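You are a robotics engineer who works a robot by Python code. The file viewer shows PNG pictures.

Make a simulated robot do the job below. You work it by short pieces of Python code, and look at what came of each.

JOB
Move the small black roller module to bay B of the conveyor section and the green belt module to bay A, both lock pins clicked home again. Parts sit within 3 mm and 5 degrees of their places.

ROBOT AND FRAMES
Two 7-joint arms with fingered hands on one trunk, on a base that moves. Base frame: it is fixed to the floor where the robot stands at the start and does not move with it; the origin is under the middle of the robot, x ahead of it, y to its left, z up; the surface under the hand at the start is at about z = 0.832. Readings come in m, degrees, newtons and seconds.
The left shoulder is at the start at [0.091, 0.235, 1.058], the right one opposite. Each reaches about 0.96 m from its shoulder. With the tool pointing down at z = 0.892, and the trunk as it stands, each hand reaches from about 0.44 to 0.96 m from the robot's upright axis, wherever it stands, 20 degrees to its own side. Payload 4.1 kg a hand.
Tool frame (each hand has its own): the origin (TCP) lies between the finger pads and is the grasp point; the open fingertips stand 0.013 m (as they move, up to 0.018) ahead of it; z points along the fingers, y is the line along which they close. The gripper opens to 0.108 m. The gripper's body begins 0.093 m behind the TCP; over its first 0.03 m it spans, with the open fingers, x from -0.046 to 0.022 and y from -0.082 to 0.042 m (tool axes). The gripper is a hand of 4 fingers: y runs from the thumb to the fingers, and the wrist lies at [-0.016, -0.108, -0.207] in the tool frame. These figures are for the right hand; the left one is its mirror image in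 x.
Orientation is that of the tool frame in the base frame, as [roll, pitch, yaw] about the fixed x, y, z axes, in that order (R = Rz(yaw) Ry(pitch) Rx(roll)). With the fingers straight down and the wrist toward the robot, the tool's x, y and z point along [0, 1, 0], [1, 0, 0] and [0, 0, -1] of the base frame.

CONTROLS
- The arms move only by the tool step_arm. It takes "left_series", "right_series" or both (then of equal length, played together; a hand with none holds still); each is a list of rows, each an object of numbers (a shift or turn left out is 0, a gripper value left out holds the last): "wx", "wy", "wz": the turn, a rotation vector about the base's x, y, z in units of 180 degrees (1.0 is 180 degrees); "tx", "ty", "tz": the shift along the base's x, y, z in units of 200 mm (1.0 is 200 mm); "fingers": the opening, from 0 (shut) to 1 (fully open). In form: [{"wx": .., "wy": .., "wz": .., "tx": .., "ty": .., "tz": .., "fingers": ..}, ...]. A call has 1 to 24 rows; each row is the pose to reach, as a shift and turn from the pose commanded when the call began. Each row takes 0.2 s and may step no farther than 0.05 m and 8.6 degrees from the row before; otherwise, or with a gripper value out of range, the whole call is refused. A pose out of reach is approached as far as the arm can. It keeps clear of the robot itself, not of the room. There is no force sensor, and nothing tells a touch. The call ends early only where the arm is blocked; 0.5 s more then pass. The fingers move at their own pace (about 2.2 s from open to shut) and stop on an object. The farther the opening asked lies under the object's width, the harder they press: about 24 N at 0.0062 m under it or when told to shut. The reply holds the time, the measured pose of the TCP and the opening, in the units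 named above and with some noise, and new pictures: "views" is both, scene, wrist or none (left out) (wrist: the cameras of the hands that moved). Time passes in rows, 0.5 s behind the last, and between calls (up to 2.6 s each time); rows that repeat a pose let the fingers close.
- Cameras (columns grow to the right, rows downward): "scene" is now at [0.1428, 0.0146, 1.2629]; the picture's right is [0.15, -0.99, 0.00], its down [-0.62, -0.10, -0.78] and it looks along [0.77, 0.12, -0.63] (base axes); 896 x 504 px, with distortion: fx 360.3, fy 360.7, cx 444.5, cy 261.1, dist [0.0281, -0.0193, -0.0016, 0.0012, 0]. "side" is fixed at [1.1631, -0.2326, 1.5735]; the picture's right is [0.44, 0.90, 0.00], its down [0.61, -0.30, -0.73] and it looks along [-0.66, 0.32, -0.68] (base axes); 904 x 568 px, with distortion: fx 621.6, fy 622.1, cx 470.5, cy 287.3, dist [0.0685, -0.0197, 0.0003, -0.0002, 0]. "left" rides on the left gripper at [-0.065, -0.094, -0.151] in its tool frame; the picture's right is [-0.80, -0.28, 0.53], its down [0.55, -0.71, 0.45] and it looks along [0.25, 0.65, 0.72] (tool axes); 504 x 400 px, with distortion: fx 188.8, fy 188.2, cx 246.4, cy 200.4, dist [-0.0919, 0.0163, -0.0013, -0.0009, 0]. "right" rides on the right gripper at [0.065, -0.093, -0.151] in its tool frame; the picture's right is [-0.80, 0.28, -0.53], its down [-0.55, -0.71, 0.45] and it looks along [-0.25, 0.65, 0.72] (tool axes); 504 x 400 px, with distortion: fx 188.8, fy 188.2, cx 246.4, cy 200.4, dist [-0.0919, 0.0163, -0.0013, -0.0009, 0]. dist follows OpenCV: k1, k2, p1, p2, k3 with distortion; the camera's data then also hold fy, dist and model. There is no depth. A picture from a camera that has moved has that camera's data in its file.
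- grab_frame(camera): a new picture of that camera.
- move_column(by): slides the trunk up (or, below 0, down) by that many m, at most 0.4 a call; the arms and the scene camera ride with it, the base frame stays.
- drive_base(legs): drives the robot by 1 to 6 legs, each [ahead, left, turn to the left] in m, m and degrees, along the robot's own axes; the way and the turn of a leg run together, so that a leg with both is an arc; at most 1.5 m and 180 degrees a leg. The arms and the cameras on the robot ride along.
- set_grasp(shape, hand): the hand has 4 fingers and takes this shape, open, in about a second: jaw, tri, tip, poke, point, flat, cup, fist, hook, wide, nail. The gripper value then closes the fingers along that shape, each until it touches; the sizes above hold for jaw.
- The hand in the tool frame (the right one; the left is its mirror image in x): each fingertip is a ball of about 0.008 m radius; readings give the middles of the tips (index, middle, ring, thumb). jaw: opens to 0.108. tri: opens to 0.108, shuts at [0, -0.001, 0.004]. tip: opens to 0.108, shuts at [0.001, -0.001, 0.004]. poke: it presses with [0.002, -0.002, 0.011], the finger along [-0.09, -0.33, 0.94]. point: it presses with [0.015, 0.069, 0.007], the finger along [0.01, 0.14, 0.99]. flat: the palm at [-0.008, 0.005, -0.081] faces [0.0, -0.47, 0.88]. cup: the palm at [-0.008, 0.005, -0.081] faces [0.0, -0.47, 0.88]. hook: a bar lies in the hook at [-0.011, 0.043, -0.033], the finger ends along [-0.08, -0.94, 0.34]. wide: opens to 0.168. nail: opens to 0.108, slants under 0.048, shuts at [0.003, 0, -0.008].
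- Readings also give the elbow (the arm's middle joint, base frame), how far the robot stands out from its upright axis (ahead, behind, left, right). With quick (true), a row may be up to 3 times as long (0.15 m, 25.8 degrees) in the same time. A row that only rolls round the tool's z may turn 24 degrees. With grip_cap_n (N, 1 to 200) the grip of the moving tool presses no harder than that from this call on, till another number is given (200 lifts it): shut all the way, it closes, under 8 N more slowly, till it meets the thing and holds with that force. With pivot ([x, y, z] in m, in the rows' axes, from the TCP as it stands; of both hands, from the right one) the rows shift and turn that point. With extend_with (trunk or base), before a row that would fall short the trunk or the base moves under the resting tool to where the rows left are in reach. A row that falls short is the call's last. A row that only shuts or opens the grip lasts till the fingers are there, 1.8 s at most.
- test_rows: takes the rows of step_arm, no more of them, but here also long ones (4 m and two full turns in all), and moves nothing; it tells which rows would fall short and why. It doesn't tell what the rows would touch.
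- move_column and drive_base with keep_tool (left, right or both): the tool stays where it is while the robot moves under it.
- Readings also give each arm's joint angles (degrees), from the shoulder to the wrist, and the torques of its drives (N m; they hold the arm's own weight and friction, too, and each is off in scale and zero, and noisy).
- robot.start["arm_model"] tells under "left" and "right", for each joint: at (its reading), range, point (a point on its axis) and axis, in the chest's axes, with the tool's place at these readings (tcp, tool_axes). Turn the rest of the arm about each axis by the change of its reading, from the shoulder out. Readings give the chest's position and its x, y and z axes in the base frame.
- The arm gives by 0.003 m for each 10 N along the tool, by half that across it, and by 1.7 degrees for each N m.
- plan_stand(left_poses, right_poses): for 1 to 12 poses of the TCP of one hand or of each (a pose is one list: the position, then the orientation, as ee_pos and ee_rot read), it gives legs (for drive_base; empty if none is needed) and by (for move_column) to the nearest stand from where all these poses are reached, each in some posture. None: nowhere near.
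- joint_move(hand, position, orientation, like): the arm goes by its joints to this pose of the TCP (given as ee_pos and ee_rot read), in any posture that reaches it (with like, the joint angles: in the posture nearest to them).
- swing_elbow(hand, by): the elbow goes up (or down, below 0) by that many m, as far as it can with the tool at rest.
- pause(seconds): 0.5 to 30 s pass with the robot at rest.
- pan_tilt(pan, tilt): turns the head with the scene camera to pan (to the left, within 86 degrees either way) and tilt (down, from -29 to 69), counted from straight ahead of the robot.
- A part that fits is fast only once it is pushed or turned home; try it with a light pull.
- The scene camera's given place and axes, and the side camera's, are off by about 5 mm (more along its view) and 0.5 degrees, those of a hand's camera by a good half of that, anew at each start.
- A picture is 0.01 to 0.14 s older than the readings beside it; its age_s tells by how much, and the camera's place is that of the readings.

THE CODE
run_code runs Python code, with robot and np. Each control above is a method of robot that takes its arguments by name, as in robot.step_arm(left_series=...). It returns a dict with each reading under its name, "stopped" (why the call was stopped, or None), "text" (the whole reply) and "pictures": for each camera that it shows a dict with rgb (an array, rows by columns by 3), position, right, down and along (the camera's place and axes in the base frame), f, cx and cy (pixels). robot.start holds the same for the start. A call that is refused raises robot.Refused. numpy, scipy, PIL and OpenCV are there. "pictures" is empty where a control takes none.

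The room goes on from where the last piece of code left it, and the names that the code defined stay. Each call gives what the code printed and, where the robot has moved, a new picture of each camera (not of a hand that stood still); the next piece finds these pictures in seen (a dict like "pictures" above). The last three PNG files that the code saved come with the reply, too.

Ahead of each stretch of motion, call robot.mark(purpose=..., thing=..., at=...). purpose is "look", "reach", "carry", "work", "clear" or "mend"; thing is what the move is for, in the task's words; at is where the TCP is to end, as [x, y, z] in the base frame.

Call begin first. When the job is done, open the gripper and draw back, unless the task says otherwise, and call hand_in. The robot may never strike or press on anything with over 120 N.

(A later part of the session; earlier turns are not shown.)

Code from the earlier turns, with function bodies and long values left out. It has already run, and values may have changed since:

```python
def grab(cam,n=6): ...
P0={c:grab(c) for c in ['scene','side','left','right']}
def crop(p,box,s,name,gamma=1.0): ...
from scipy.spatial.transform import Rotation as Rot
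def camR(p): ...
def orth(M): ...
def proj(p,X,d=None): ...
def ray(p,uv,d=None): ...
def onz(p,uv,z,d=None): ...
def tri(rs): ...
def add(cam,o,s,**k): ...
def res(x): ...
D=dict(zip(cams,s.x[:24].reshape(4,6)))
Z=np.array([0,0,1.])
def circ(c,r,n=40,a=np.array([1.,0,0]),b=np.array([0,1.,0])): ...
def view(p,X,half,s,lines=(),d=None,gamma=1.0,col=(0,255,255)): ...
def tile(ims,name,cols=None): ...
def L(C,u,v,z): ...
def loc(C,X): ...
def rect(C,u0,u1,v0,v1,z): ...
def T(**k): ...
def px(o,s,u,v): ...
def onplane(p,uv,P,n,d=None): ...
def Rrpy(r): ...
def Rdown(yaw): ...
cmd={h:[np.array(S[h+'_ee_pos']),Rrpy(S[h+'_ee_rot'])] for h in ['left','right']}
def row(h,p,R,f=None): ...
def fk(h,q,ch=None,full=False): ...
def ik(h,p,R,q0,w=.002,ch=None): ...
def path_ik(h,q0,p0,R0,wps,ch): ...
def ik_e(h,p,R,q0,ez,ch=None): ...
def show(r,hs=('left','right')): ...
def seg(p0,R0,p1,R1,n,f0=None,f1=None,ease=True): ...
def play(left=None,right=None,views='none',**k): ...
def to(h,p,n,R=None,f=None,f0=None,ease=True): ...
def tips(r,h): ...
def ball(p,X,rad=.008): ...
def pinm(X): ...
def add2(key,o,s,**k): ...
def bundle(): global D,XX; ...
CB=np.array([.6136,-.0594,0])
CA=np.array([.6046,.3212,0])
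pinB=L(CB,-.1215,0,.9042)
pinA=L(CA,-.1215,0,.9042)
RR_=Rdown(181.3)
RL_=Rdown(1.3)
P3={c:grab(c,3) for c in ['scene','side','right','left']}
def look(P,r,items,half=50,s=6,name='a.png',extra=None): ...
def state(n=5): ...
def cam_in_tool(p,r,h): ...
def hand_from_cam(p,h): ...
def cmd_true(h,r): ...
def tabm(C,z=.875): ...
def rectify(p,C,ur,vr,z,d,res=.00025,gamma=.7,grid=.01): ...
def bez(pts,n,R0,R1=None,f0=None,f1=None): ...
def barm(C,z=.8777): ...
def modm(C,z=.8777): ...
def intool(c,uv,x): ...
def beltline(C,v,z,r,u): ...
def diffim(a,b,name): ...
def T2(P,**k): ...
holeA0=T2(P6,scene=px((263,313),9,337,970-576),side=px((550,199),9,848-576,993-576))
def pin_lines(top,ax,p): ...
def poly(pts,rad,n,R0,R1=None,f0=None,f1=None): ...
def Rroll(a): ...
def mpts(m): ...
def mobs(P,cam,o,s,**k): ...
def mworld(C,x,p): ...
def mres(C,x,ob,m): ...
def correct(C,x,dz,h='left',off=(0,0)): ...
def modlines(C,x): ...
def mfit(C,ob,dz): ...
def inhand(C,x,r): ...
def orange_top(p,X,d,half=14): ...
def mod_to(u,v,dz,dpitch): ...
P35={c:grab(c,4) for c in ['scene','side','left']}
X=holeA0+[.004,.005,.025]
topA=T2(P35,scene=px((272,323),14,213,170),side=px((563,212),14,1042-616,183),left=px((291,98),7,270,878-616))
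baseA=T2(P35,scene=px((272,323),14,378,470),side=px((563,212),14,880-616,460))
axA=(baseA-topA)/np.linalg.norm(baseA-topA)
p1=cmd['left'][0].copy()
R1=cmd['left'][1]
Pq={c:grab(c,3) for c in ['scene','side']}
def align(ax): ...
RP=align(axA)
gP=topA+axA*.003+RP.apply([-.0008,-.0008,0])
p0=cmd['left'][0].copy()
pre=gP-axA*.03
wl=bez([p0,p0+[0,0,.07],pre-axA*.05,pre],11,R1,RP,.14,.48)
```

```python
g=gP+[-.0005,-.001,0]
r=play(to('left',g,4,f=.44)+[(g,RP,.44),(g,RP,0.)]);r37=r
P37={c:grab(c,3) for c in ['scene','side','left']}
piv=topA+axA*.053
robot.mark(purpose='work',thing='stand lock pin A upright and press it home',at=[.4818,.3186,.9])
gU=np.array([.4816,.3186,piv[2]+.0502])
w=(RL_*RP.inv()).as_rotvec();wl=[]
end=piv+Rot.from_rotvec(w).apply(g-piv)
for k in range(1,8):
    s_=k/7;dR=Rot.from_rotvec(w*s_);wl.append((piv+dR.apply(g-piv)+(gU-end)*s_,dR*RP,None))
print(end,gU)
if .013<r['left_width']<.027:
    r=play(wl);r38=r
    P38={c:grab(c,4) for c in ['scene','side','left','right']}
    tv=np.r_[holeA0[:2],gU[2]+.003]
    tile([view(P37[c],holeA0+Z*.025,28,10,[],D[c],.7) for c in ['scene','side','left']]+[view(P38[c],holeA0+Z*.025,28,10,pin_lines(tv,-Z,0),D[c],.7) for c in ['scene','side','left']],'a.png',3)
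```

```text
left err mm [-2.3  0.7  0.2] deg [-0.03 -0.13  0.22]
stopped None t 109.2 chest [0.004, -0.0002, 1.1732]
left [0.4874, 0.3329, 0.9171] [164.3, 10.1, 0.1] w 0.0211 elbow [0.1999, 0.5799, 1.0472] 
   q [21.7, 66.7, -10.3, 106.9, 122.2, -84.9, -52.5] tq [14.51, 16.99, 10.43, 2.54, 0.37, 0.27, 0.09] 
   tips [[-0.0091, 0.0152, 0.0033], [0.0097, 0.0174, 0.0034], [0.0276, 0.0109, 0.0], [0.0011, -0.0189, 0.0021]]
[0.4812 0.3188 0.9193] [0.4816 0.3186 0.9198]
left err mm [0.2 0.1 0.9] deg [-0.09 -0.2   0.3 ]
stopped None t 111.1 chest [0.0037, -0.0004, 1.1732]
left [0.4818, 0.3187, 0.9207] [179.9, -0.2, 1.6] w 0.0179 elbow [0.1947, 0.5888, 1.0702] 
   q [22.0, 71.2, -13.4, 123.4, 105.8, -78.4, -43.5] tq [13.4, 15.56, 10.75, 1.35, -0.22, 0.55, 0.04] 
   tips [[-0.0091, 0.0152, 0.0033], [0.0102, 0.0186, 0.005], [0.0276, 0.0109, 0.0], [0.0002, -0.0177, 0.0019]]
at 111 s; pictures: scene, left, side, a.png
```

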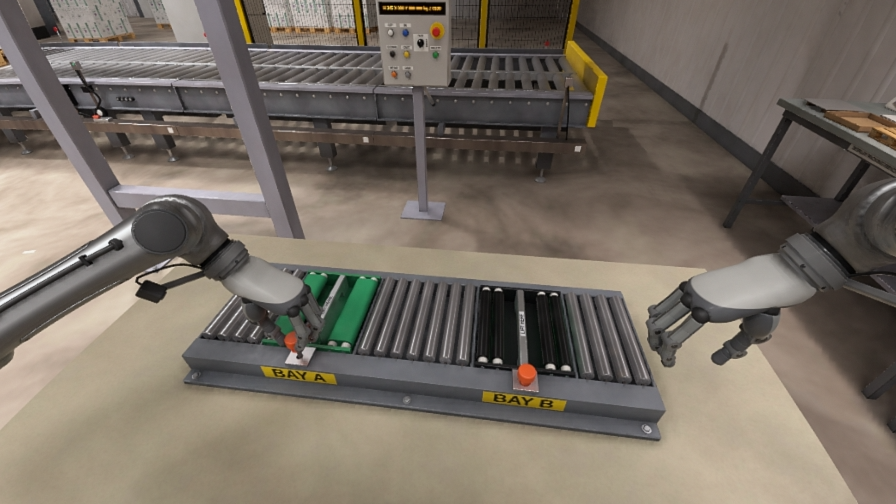

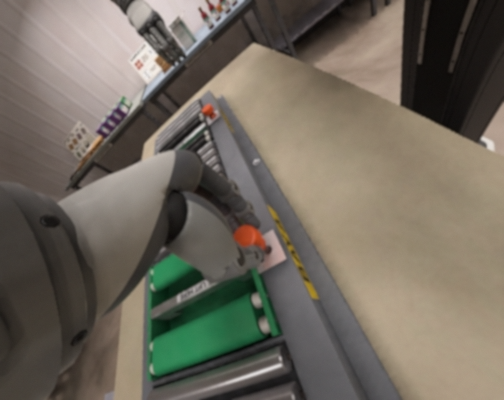

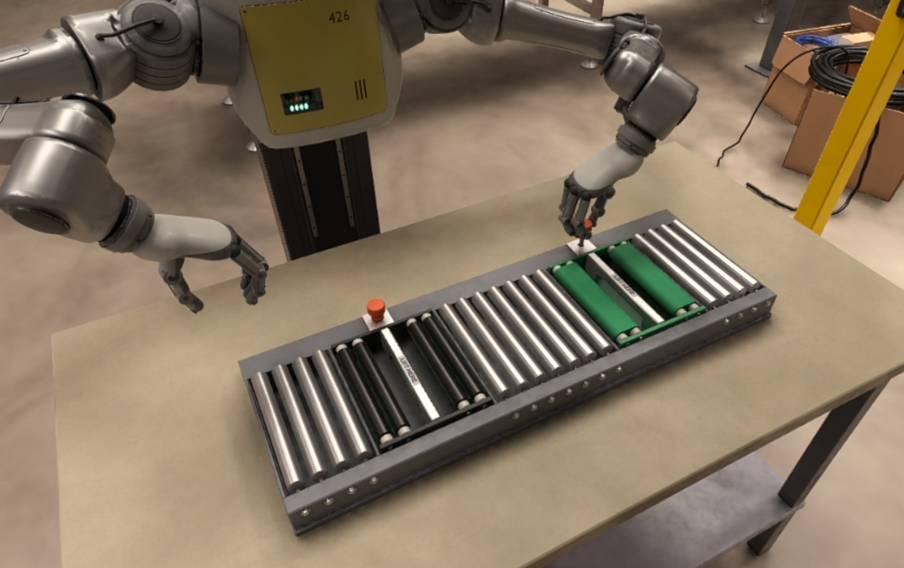

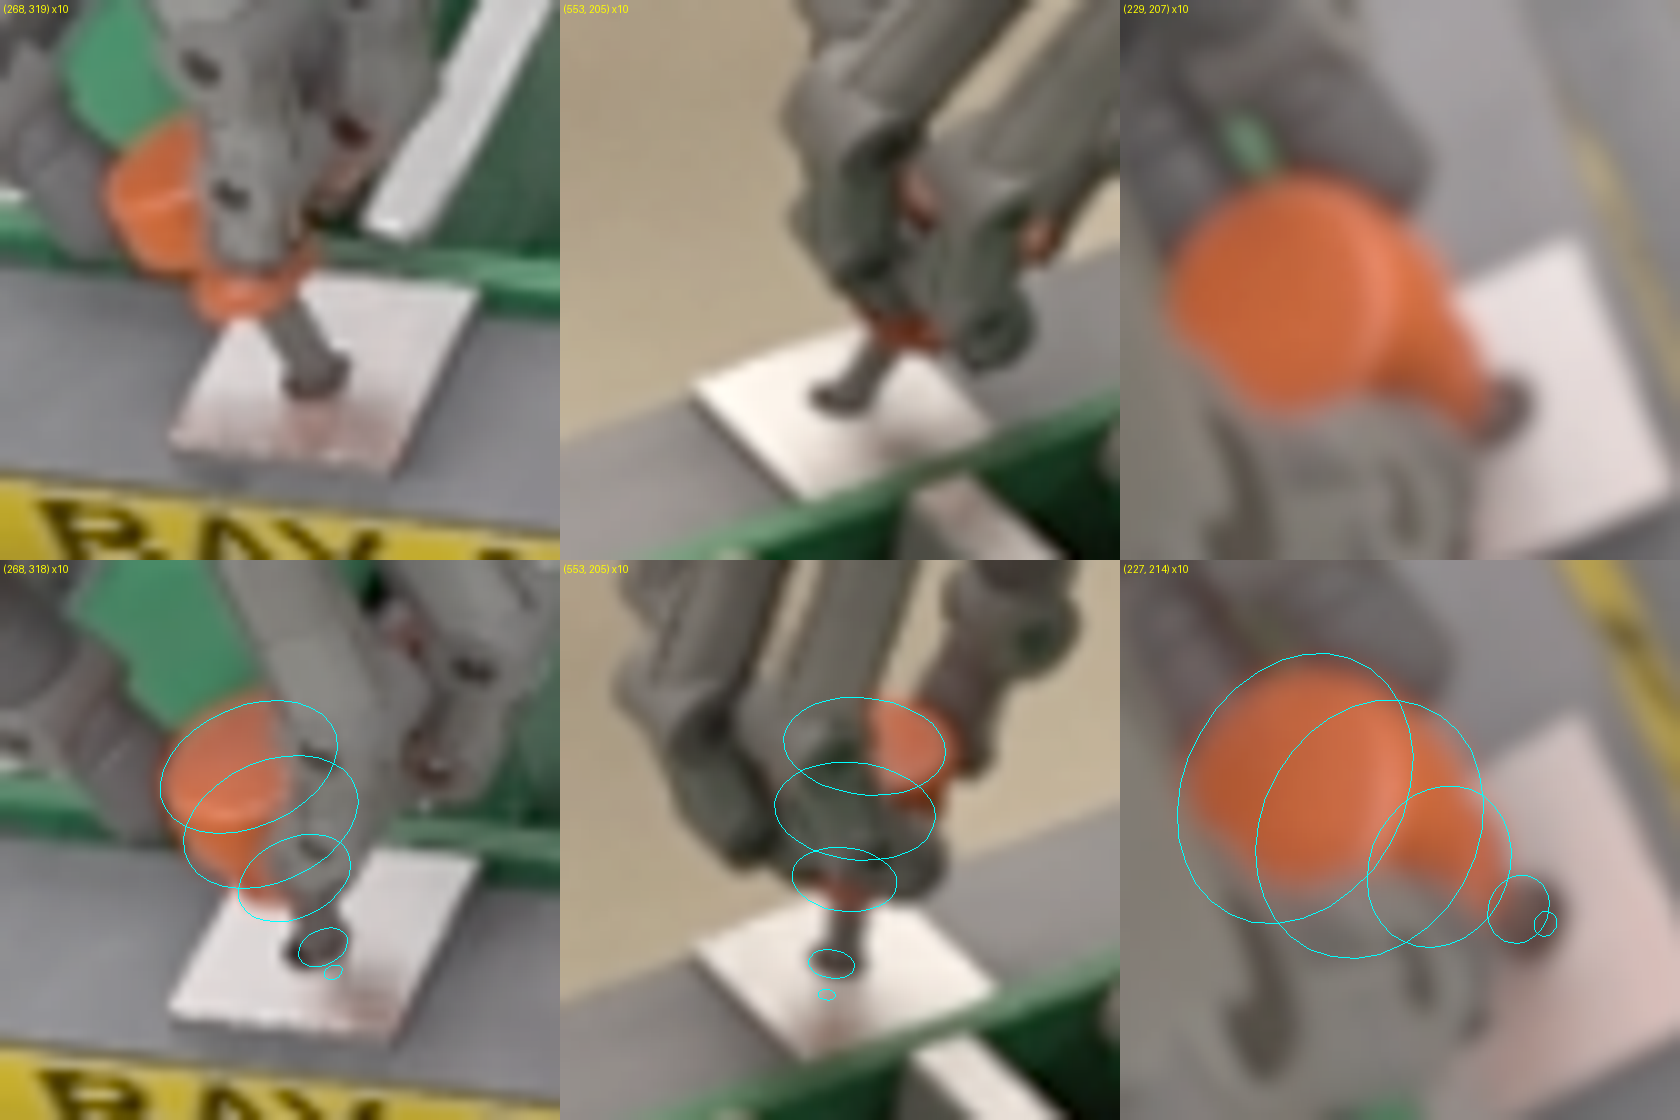

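```python
q1=np.array([.4814,.3188,.9085])
r=play(to('left',q1,4,ease=False));r39=r
P39={c:grab(c,4) for c in ['scene','side','left','right']}
tv=pinA+Z*(r['left_ee_pos'][2]-.9014)
tile([view(P39[c],holeA0+Z*.02,28,10,pinm(tv),D[c],.7) for c in ['scene','side','left']],'a.png',3)
```

```text
left err mm [-0.2  0.1  2.6] deg [-0.29 -0.21  0.4 ]
stopped None t 112.4 chest [0.0016, -0.0017, 1.1726]
left [0.4812, 0.3189, 0.9111] [179.7, -0.2, 1.7] w 0.018 elbow [0.1916, 0.5886, 1.0651] 
   q [21.3, 70.6, -14.0, 122.9, 105.0, -77.9, -44.3] tq [12.21, 15.01, 8.62, 0.34, -1.1, 0.08, -0.06] 
   tips [[-0.0091, 0.0152, 0.0033], [0.0102, 0.0186, 0.005], [0.0276, 0.0109, 0.0], [0.0002, -0.0177, 0.0019]]
at 112 s; pictures: scene, left, side, a.png
```

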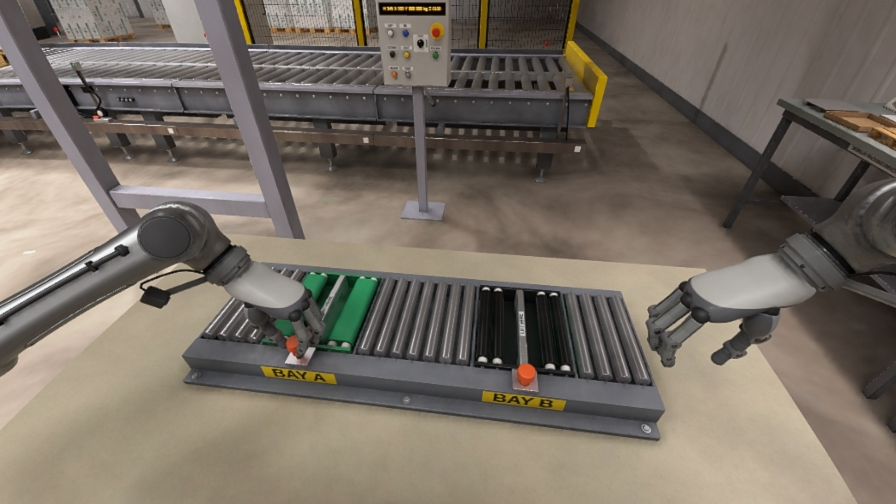

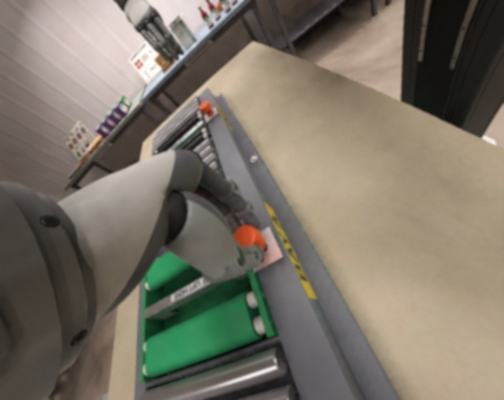

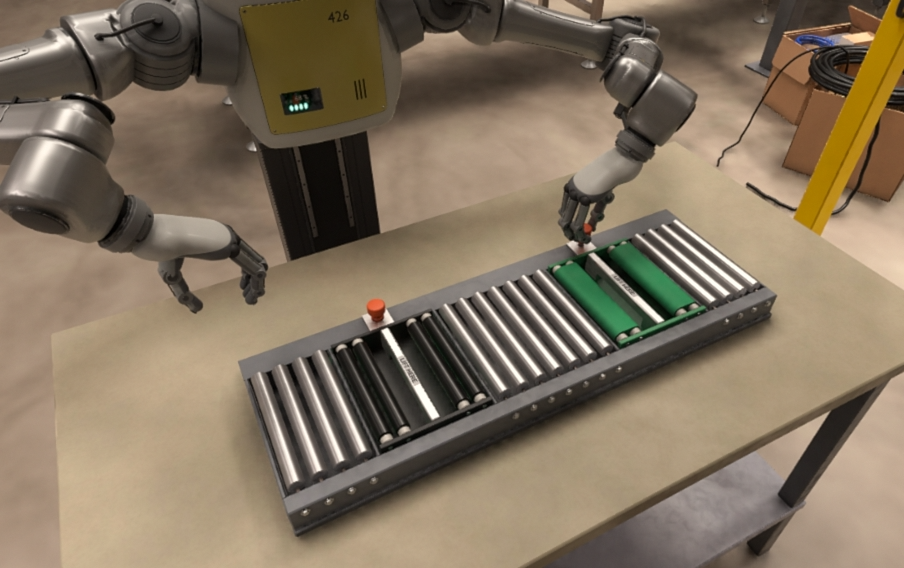

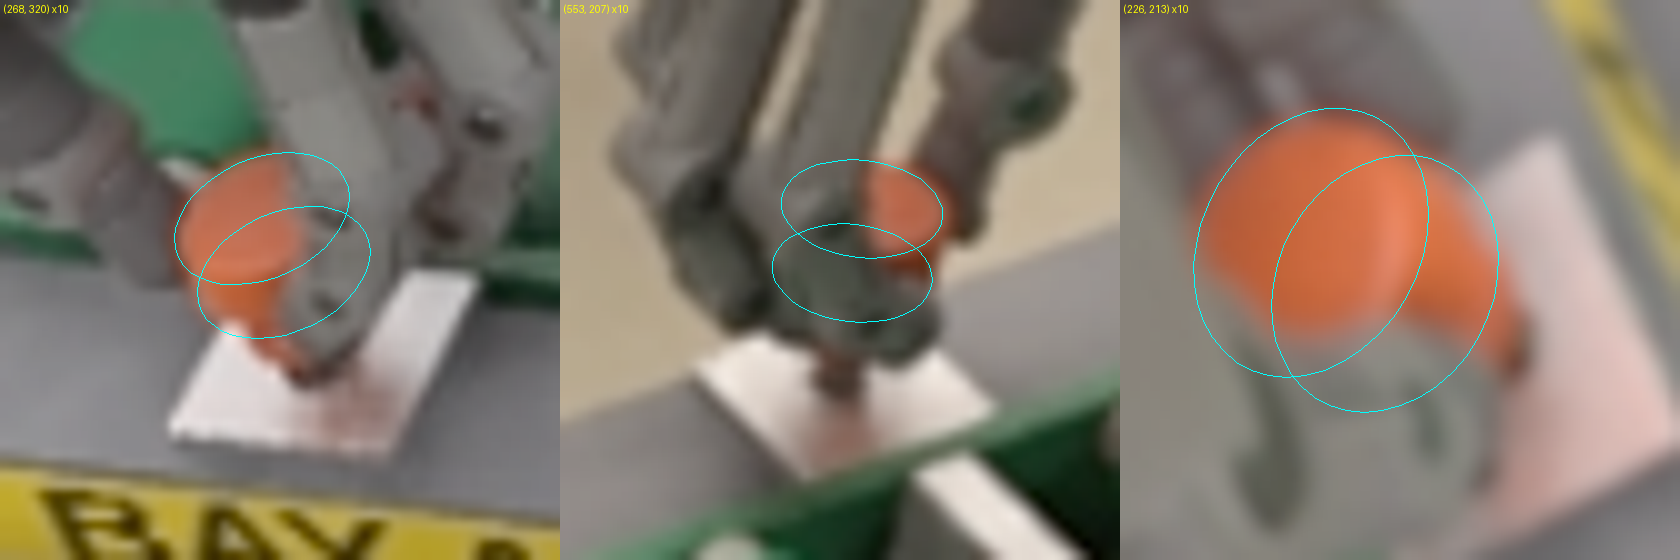

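```python
q1=np.array([.4816,.3186,.8925])
r=play(to('left',q1,7,ease=False));r40=r
P40={c:grab(c,5) for c in ['scene','side','left','right']}
tile([view(P40[c],holeA0+Z*.02,24,12,pinm(pinA),D[c],.7) for c in ['scene','side','left']]+[view(P3[c],holeA0+Z*.02,24,12,pinm(pinA),D[c],.7) for c in ['scene','side','left']],'a.png',3)
```

```text
left err mm [-1.  -1.3  6.1] deg [-0.19 -0.3   0.3 ]
stopped None t 114.3 chest [0.0011, -0.002, 1.1729]
left [0.4806, 0.3173, 0.8986] [179.8, -0.3, 1.6] w 0.0185 elbow [0.1907, 0.5874, 1.0614] 
   q [20.7, 69.7, -15.1, 122.6, 103.3, -77.4, -44.9] tq [8.84, 12.58, 4.76, -0.19, -1.42, 0.37, -0.24] 
   tips [[-0.0089, 0.0146, 0.0046], [0.0099, 0.0171, 0.0045], [0.0276, 0.0109, 0.0], [-0.0004, -0.0183, 0.0021]]
at 114 s; pictures: scene, left, side, a.png
```

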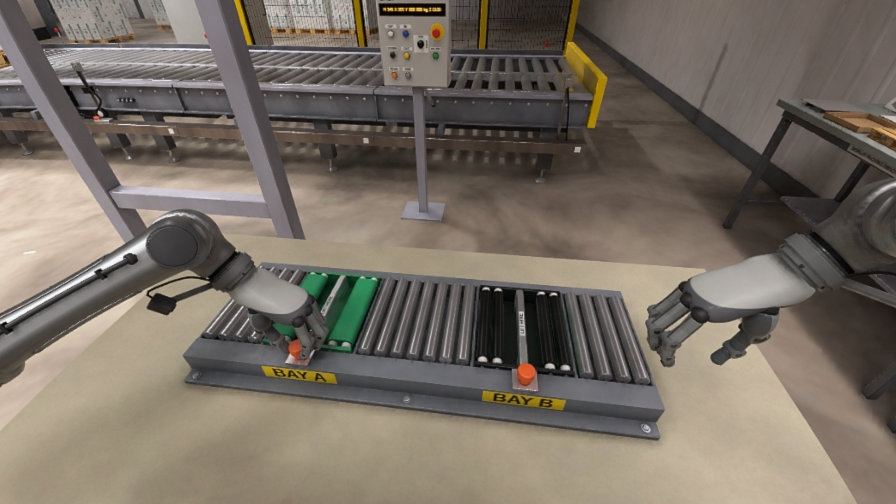

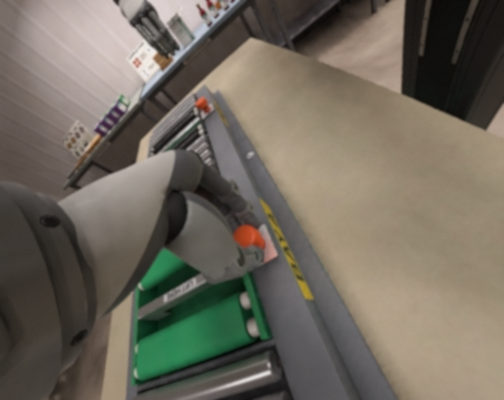

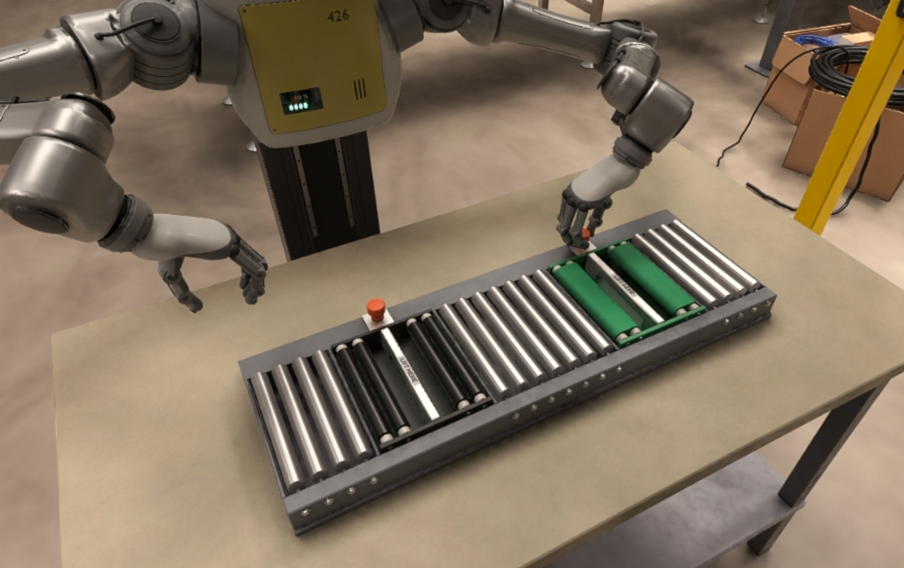

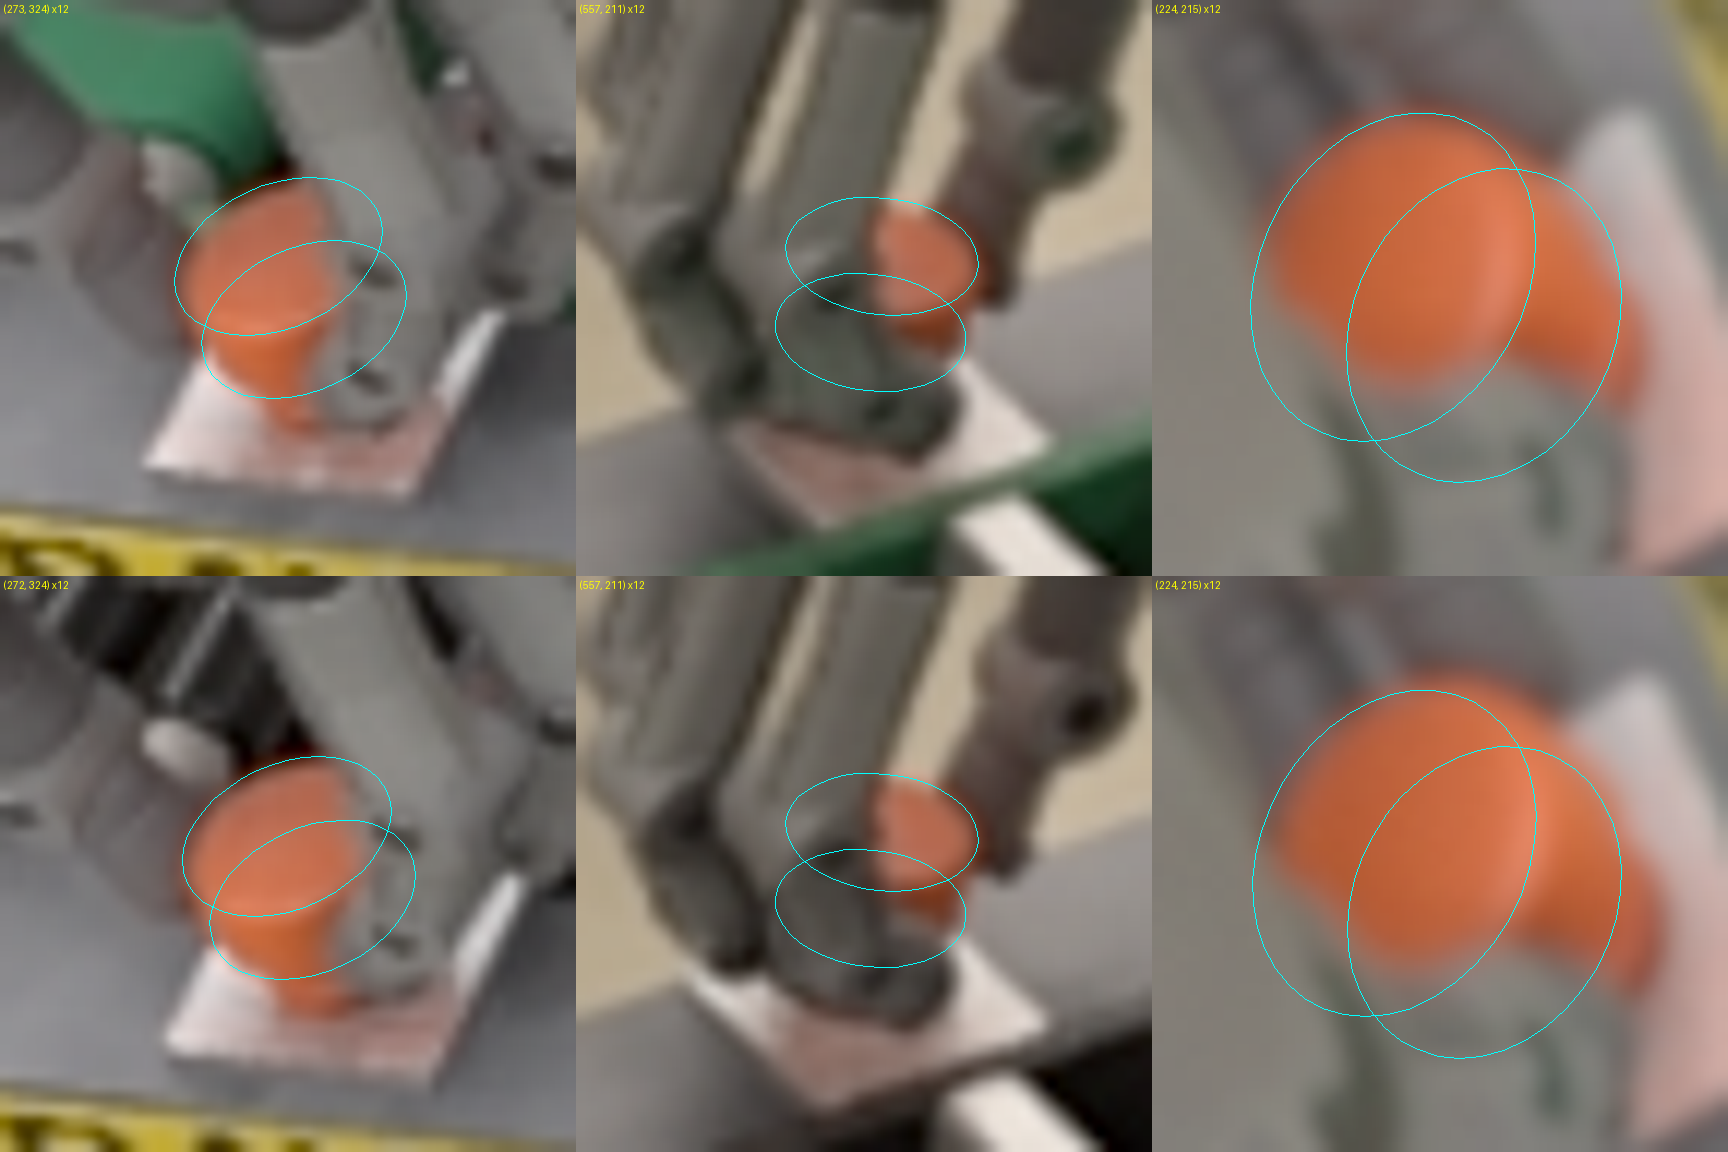

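```python
q1=np.array([.4812,.3184,.9028])
robot.mark(purpose='work',thing='light pull on lock pin A',at=list(q1))
r=play(to('left',q1,4,ease=False));r41=r
P41={c:grab(c,5) for c in ['scene','side','left','right']}
for P in (P3,P39,P40,P41): print(orange_top(P['side'],pinA,D['side']),hand_from_cam(P['left'],'left')[0])
tile([view(P41[c],holeA0+Z*.02,24,12,pinm(pinA),D[c],.7) for c in ['scene','side','left']],'a.png',3)
```

```text
left err mm [-1.4  0.4 -2.8] deg [-0.1 -0.1  0.3]
stopped None t 115.6 chest [0.0031, 0.0001, 1.172]
left [0.4798, 0.3188, 0.9] [179.9, -0.1, 1.6] w 0.0176 elbow [0.1905, 0.5892, 1.0609] 
   q [20.5, 70.1, -14.6, 123.1, 103.8, -77.3, -44.6] tq [15.49, 16.03, 12.65, 2.41, -0.42, 0.97, 0.06] 
   tips [[-0.0091, 0.0155, 0.0046], [0.01, 0.0187, 0.0052], [0.0276, 0.0109, 0.0], [-0.0001, -0.0169, 0.0019]]
(array([585.3174, 231.8628]), np.float64(23.14)) [0.4798 0.3194 0.9009]
(array([586.8485, 227.244 ]), np.float64(25.806874999999998)) [0.4803 0.3206 0.912 ]
(array([585.3972, 232.0516]), np.float64(25.169375000000002)) [0.4802 0.3189 0.8999]
(array([585.4751, 232.0329]), np.float64(23.55)) [0.4794 0.32   0.9008]
at 116 s; pictures: scene, side, a.png
```

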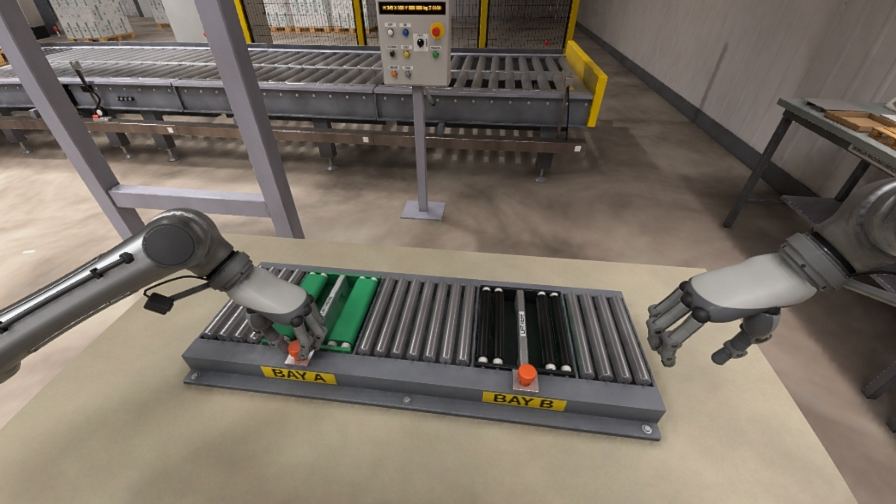

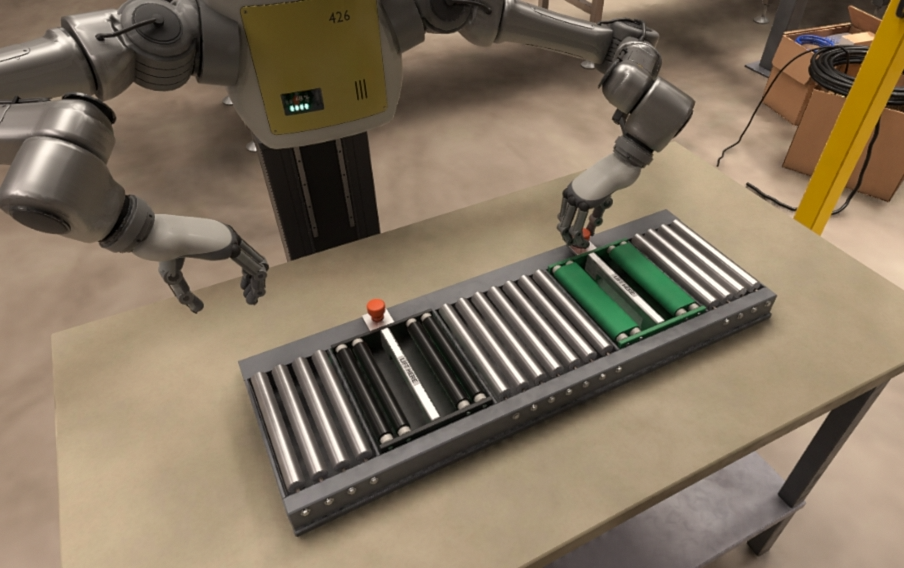

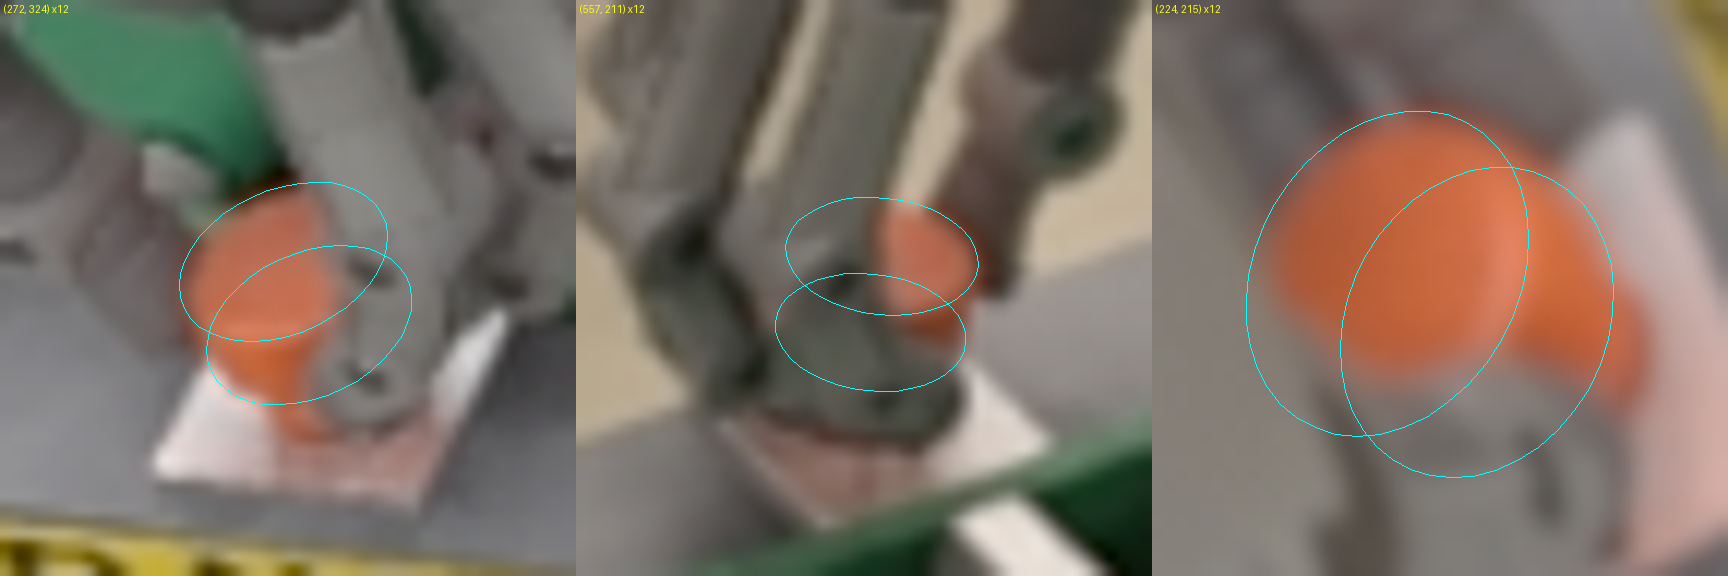

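```python
qn=np.array([.4808,.3188,.8998]);restL=np.array([.47,.42,1.03])
robot.mark(purpose='clear',thing='lock pin A',at=list(restL))
r=play([(qn,RL_,None),(qn,RL_,.45)])
wl=bez([qn,qn+Z*.07,qn+[0,.02,.10],restL],9,RL_,None,.45,1.)
wr=[(cmd['right'][0],RR_,.45+.55*k/9) for k in range(1,10)]
r=play(wl,wr);r42=r
P42={c:grab(c,8) for c in ['scene','side']}
for nm,X in [('A',pinA),('B',pinB)]: print(nm,orange_top(P0['side'],X,D['side']),orange_top(P42['side'],X,D['side']))
tile([view(P[ 'side'],X-Z*.015,20,11,pinm(X),D['side'],.8) for P in (P0,P42) for X in (pinA,pinB)],'a.png',2)
xg=np.zeros(6)
tile([view(P42['scene'],L(CA,-.02,0,.877),(70,60),7,modlines(CA,xg),D['scene'],gamma=.6),view(P42['scene'],L(CB,-.02,0,.877),(70,60),7,modlines(CB,xg),D['scene'],gamma=.6)],'b.png')
tile([view(P42['side'],L(CA,-.01,0,.877),(95,80),5,modlines(CA,xg),D['side'],gamma=.6),view(P42['side'],L(CB,-.0,0,.877),(95,80),5,modlines(CB,xg),D['side'],gamma=.6)],'c.png')
```

```text
left err mm [-1.1 -0.1 -0.2] deg [-0.09 -0.2   0.3 ]
stopped None t 117.4 chest [0.0027, -0.0001, 1.1722]
left [0.4797, 0.3187, 0.8996] [179.9, -0.2, 1.6] w 0.0484 elbow [0.1897, 0.5865, 1.064] 
   q [20.5, 70.1, -14.7, 123.1, 103.7, -77.3, -44.7] tq [13.26, 15.55, 10.27, 1.96, -0.23, 0.5, 0.1] 
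   tips [[-0.0087, 0.0315, 0.0037], [0.0097, 0.0316, 0.0044], [0.0274, 0.0325, -0.0001], [0.0032, -0.0318, 0.0031]]
left err mm [-2.2 -1.5  1.2] deg [-0.39 -0.31  0.2 ]
right err mm [-0.9 -0.8 -1.6] deg [-0.   0.1  0.1]
stopped None t 119.7 chest [0.0037, 0.0011, 1.1763]
left [0.4678, 0.4185, 1.0312] [179.6, -0.3, 1.5] w 0.1005 elbow [0.1577, 0.6152, 1.1514] 
   q [19.0, 83.4, 1.9, 113.3, 123.7, -88.5, -52.8] tq [12.58, 18.31, 10.43, -0.25, -0.13, 0.35, 0.11] 
   tips [[-0.0093, 0.0575, 0.004], [0.01, 0.0584, 0.0035], [0.0272, 0.0582, -0.0004], [0.0069, -0.0576, 0.0034]]
right [0.4791, -0.2608, 0.9984] [180.0, -0.1, -178.6] w 0.1006 elbow [0.2339, -0.5902, 1.2114] 
   q [53.2, 84.9, -43.3, 127.8, 119.6, -63.7, -40.4] tq [17.14, 9.39, 8.9, -0.37, -0.21, 0.46, -0.15] 
   tips [[0.0088, 0.0572, 0.0047], [-0.0101, 0.0572, 0.0046], [-0.0263, 0.0572, 0.0016], [-0.0076, -0.0573, 0.0024]]
A (array([581.3654, 231.8863]), np.float64(136.86499999999998)) (array([581.2805, 232.5228]), np.float64(146.150625))
B (array([375.1055, 304.6778]), np.float64(204.22250000000003)) (array([374.9918, 304.3989]), np.float64(193.2075))
at 120 s; pictures: scene, right, left, side, a.png, b.png, c.png
```

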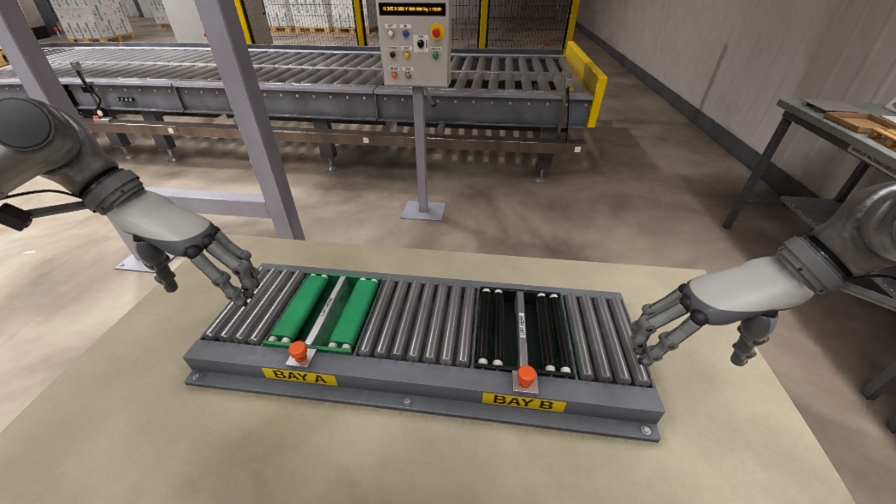

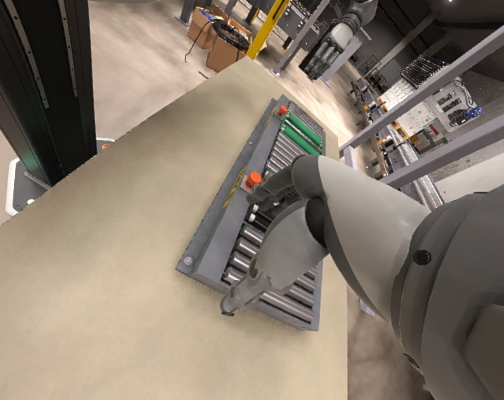

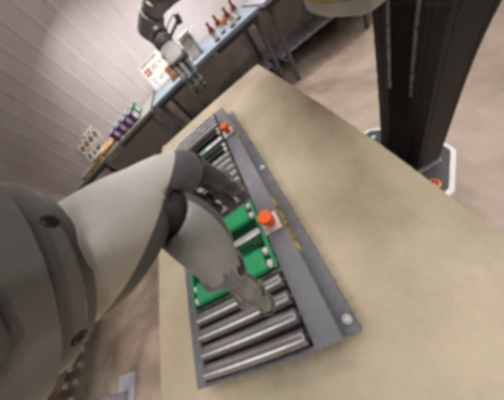

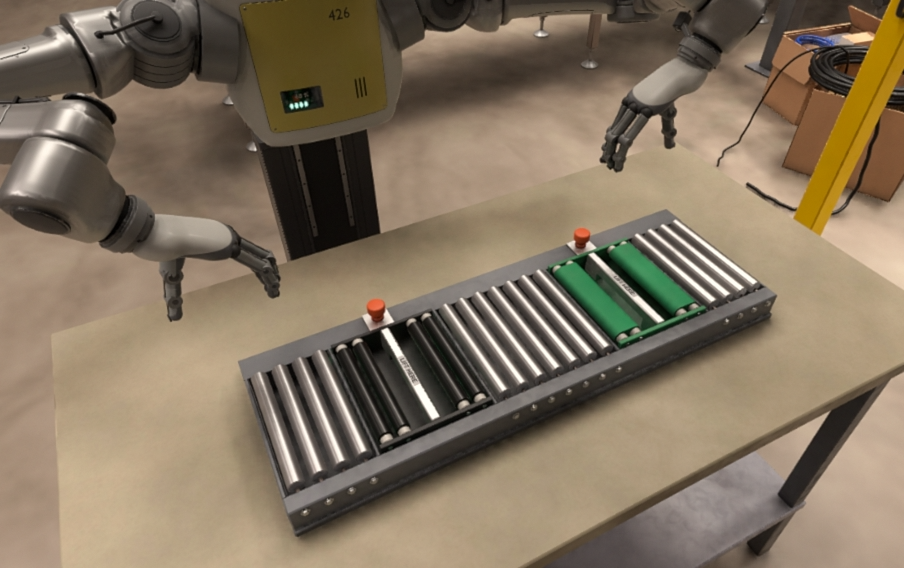

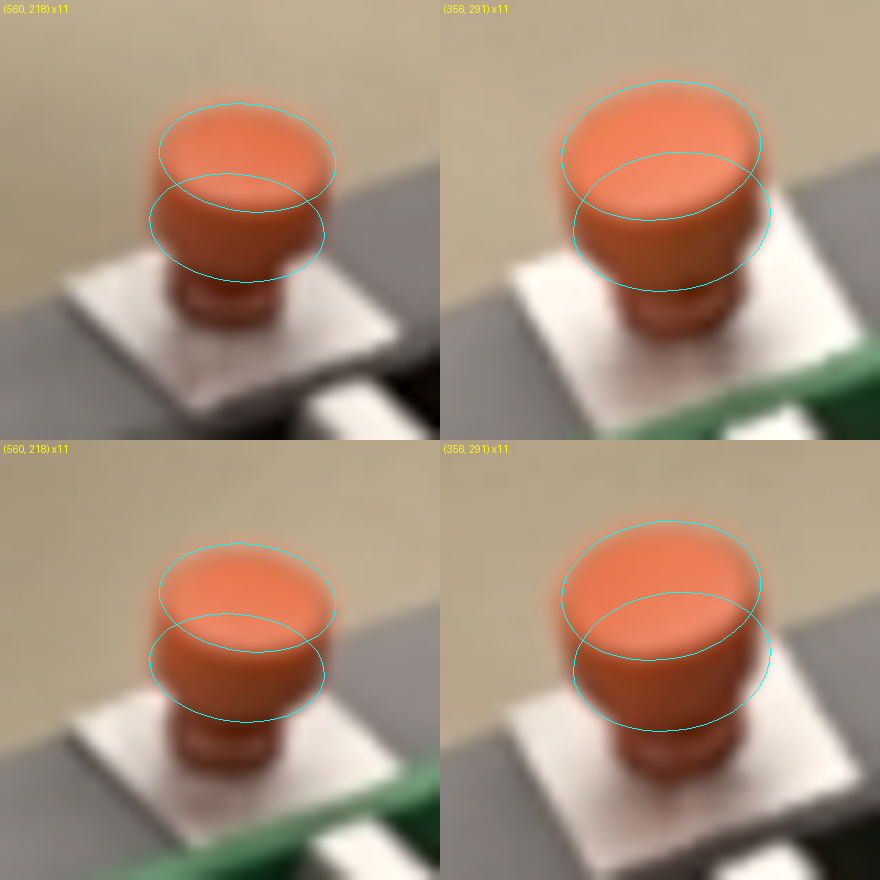

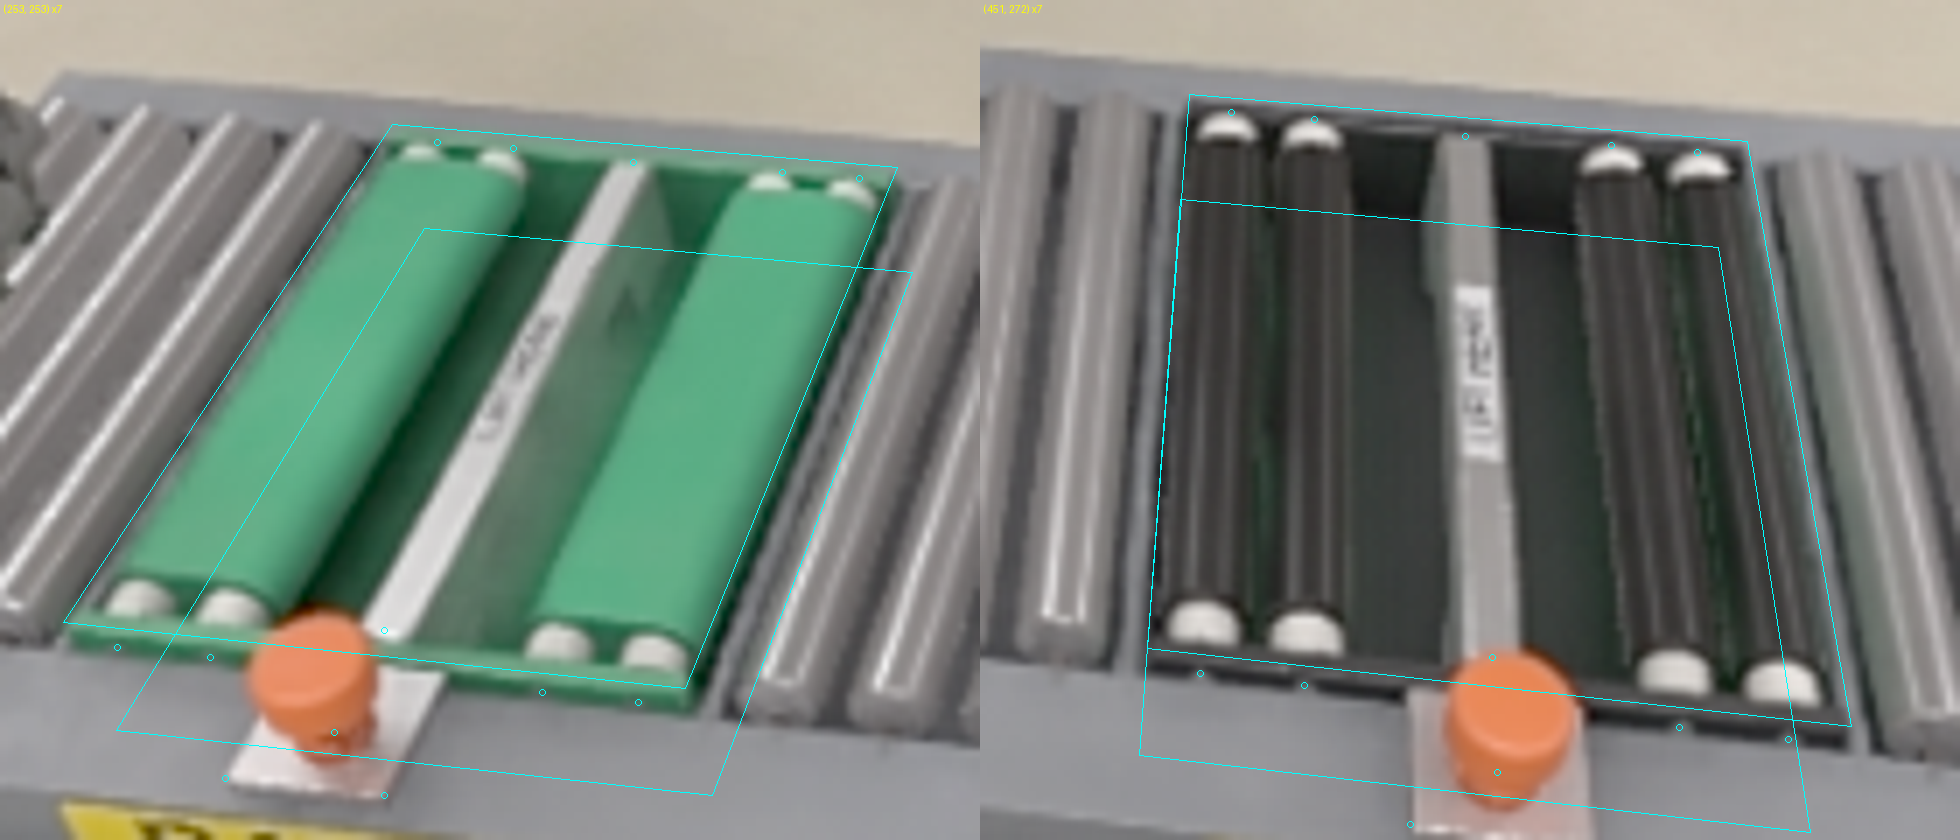

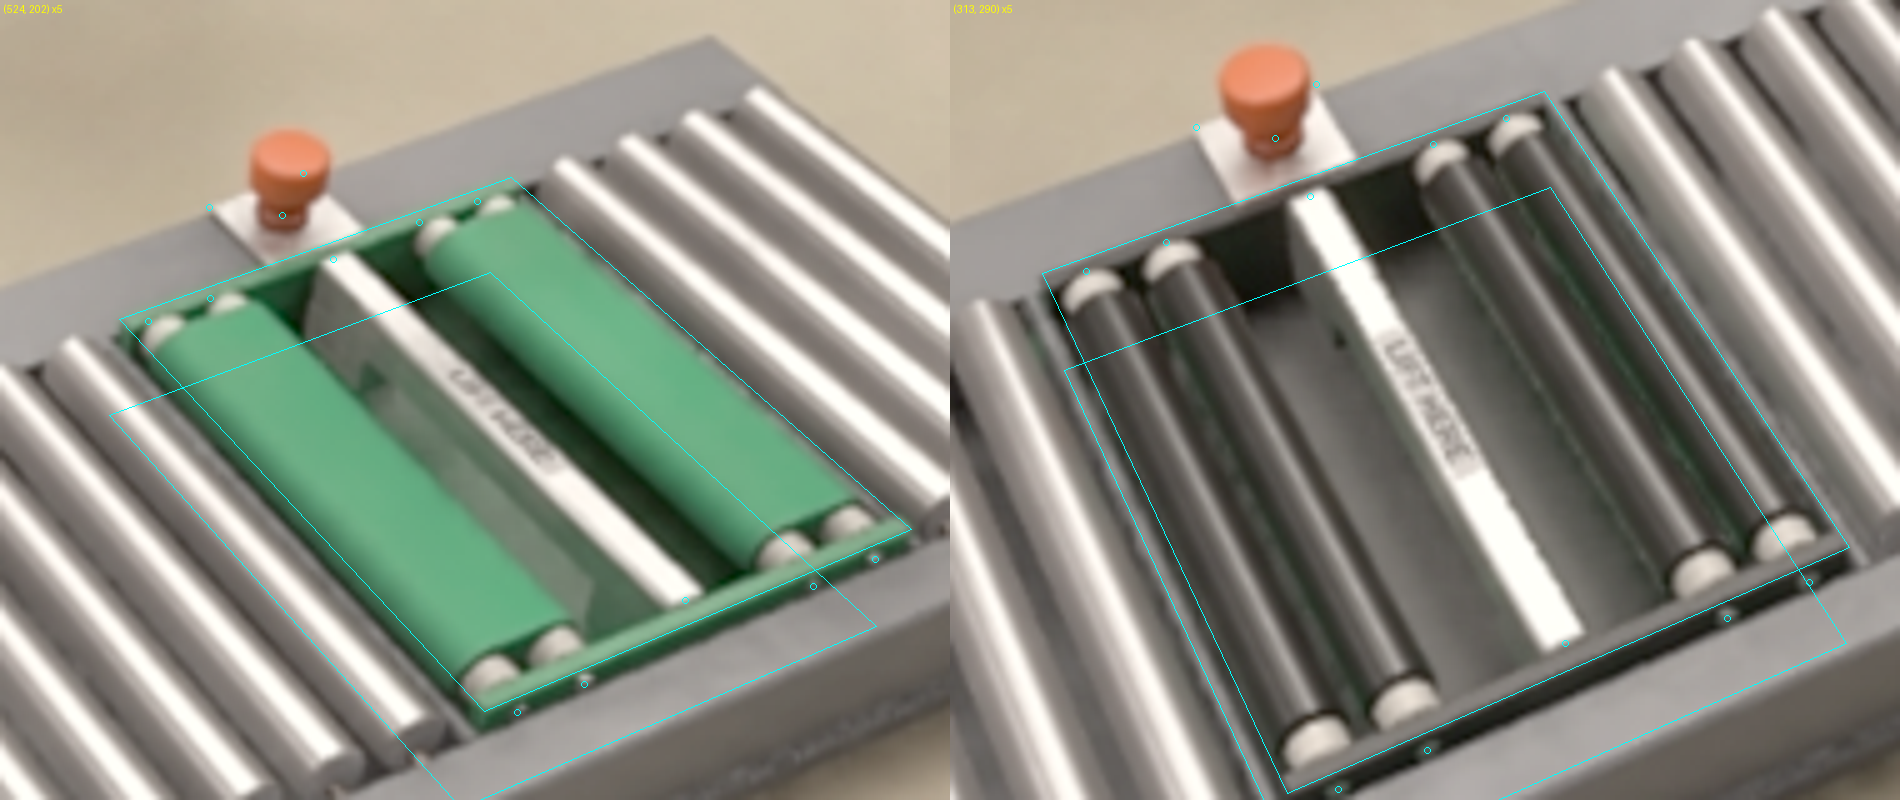

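Request:
hand_in()

```text
Handed in.
```

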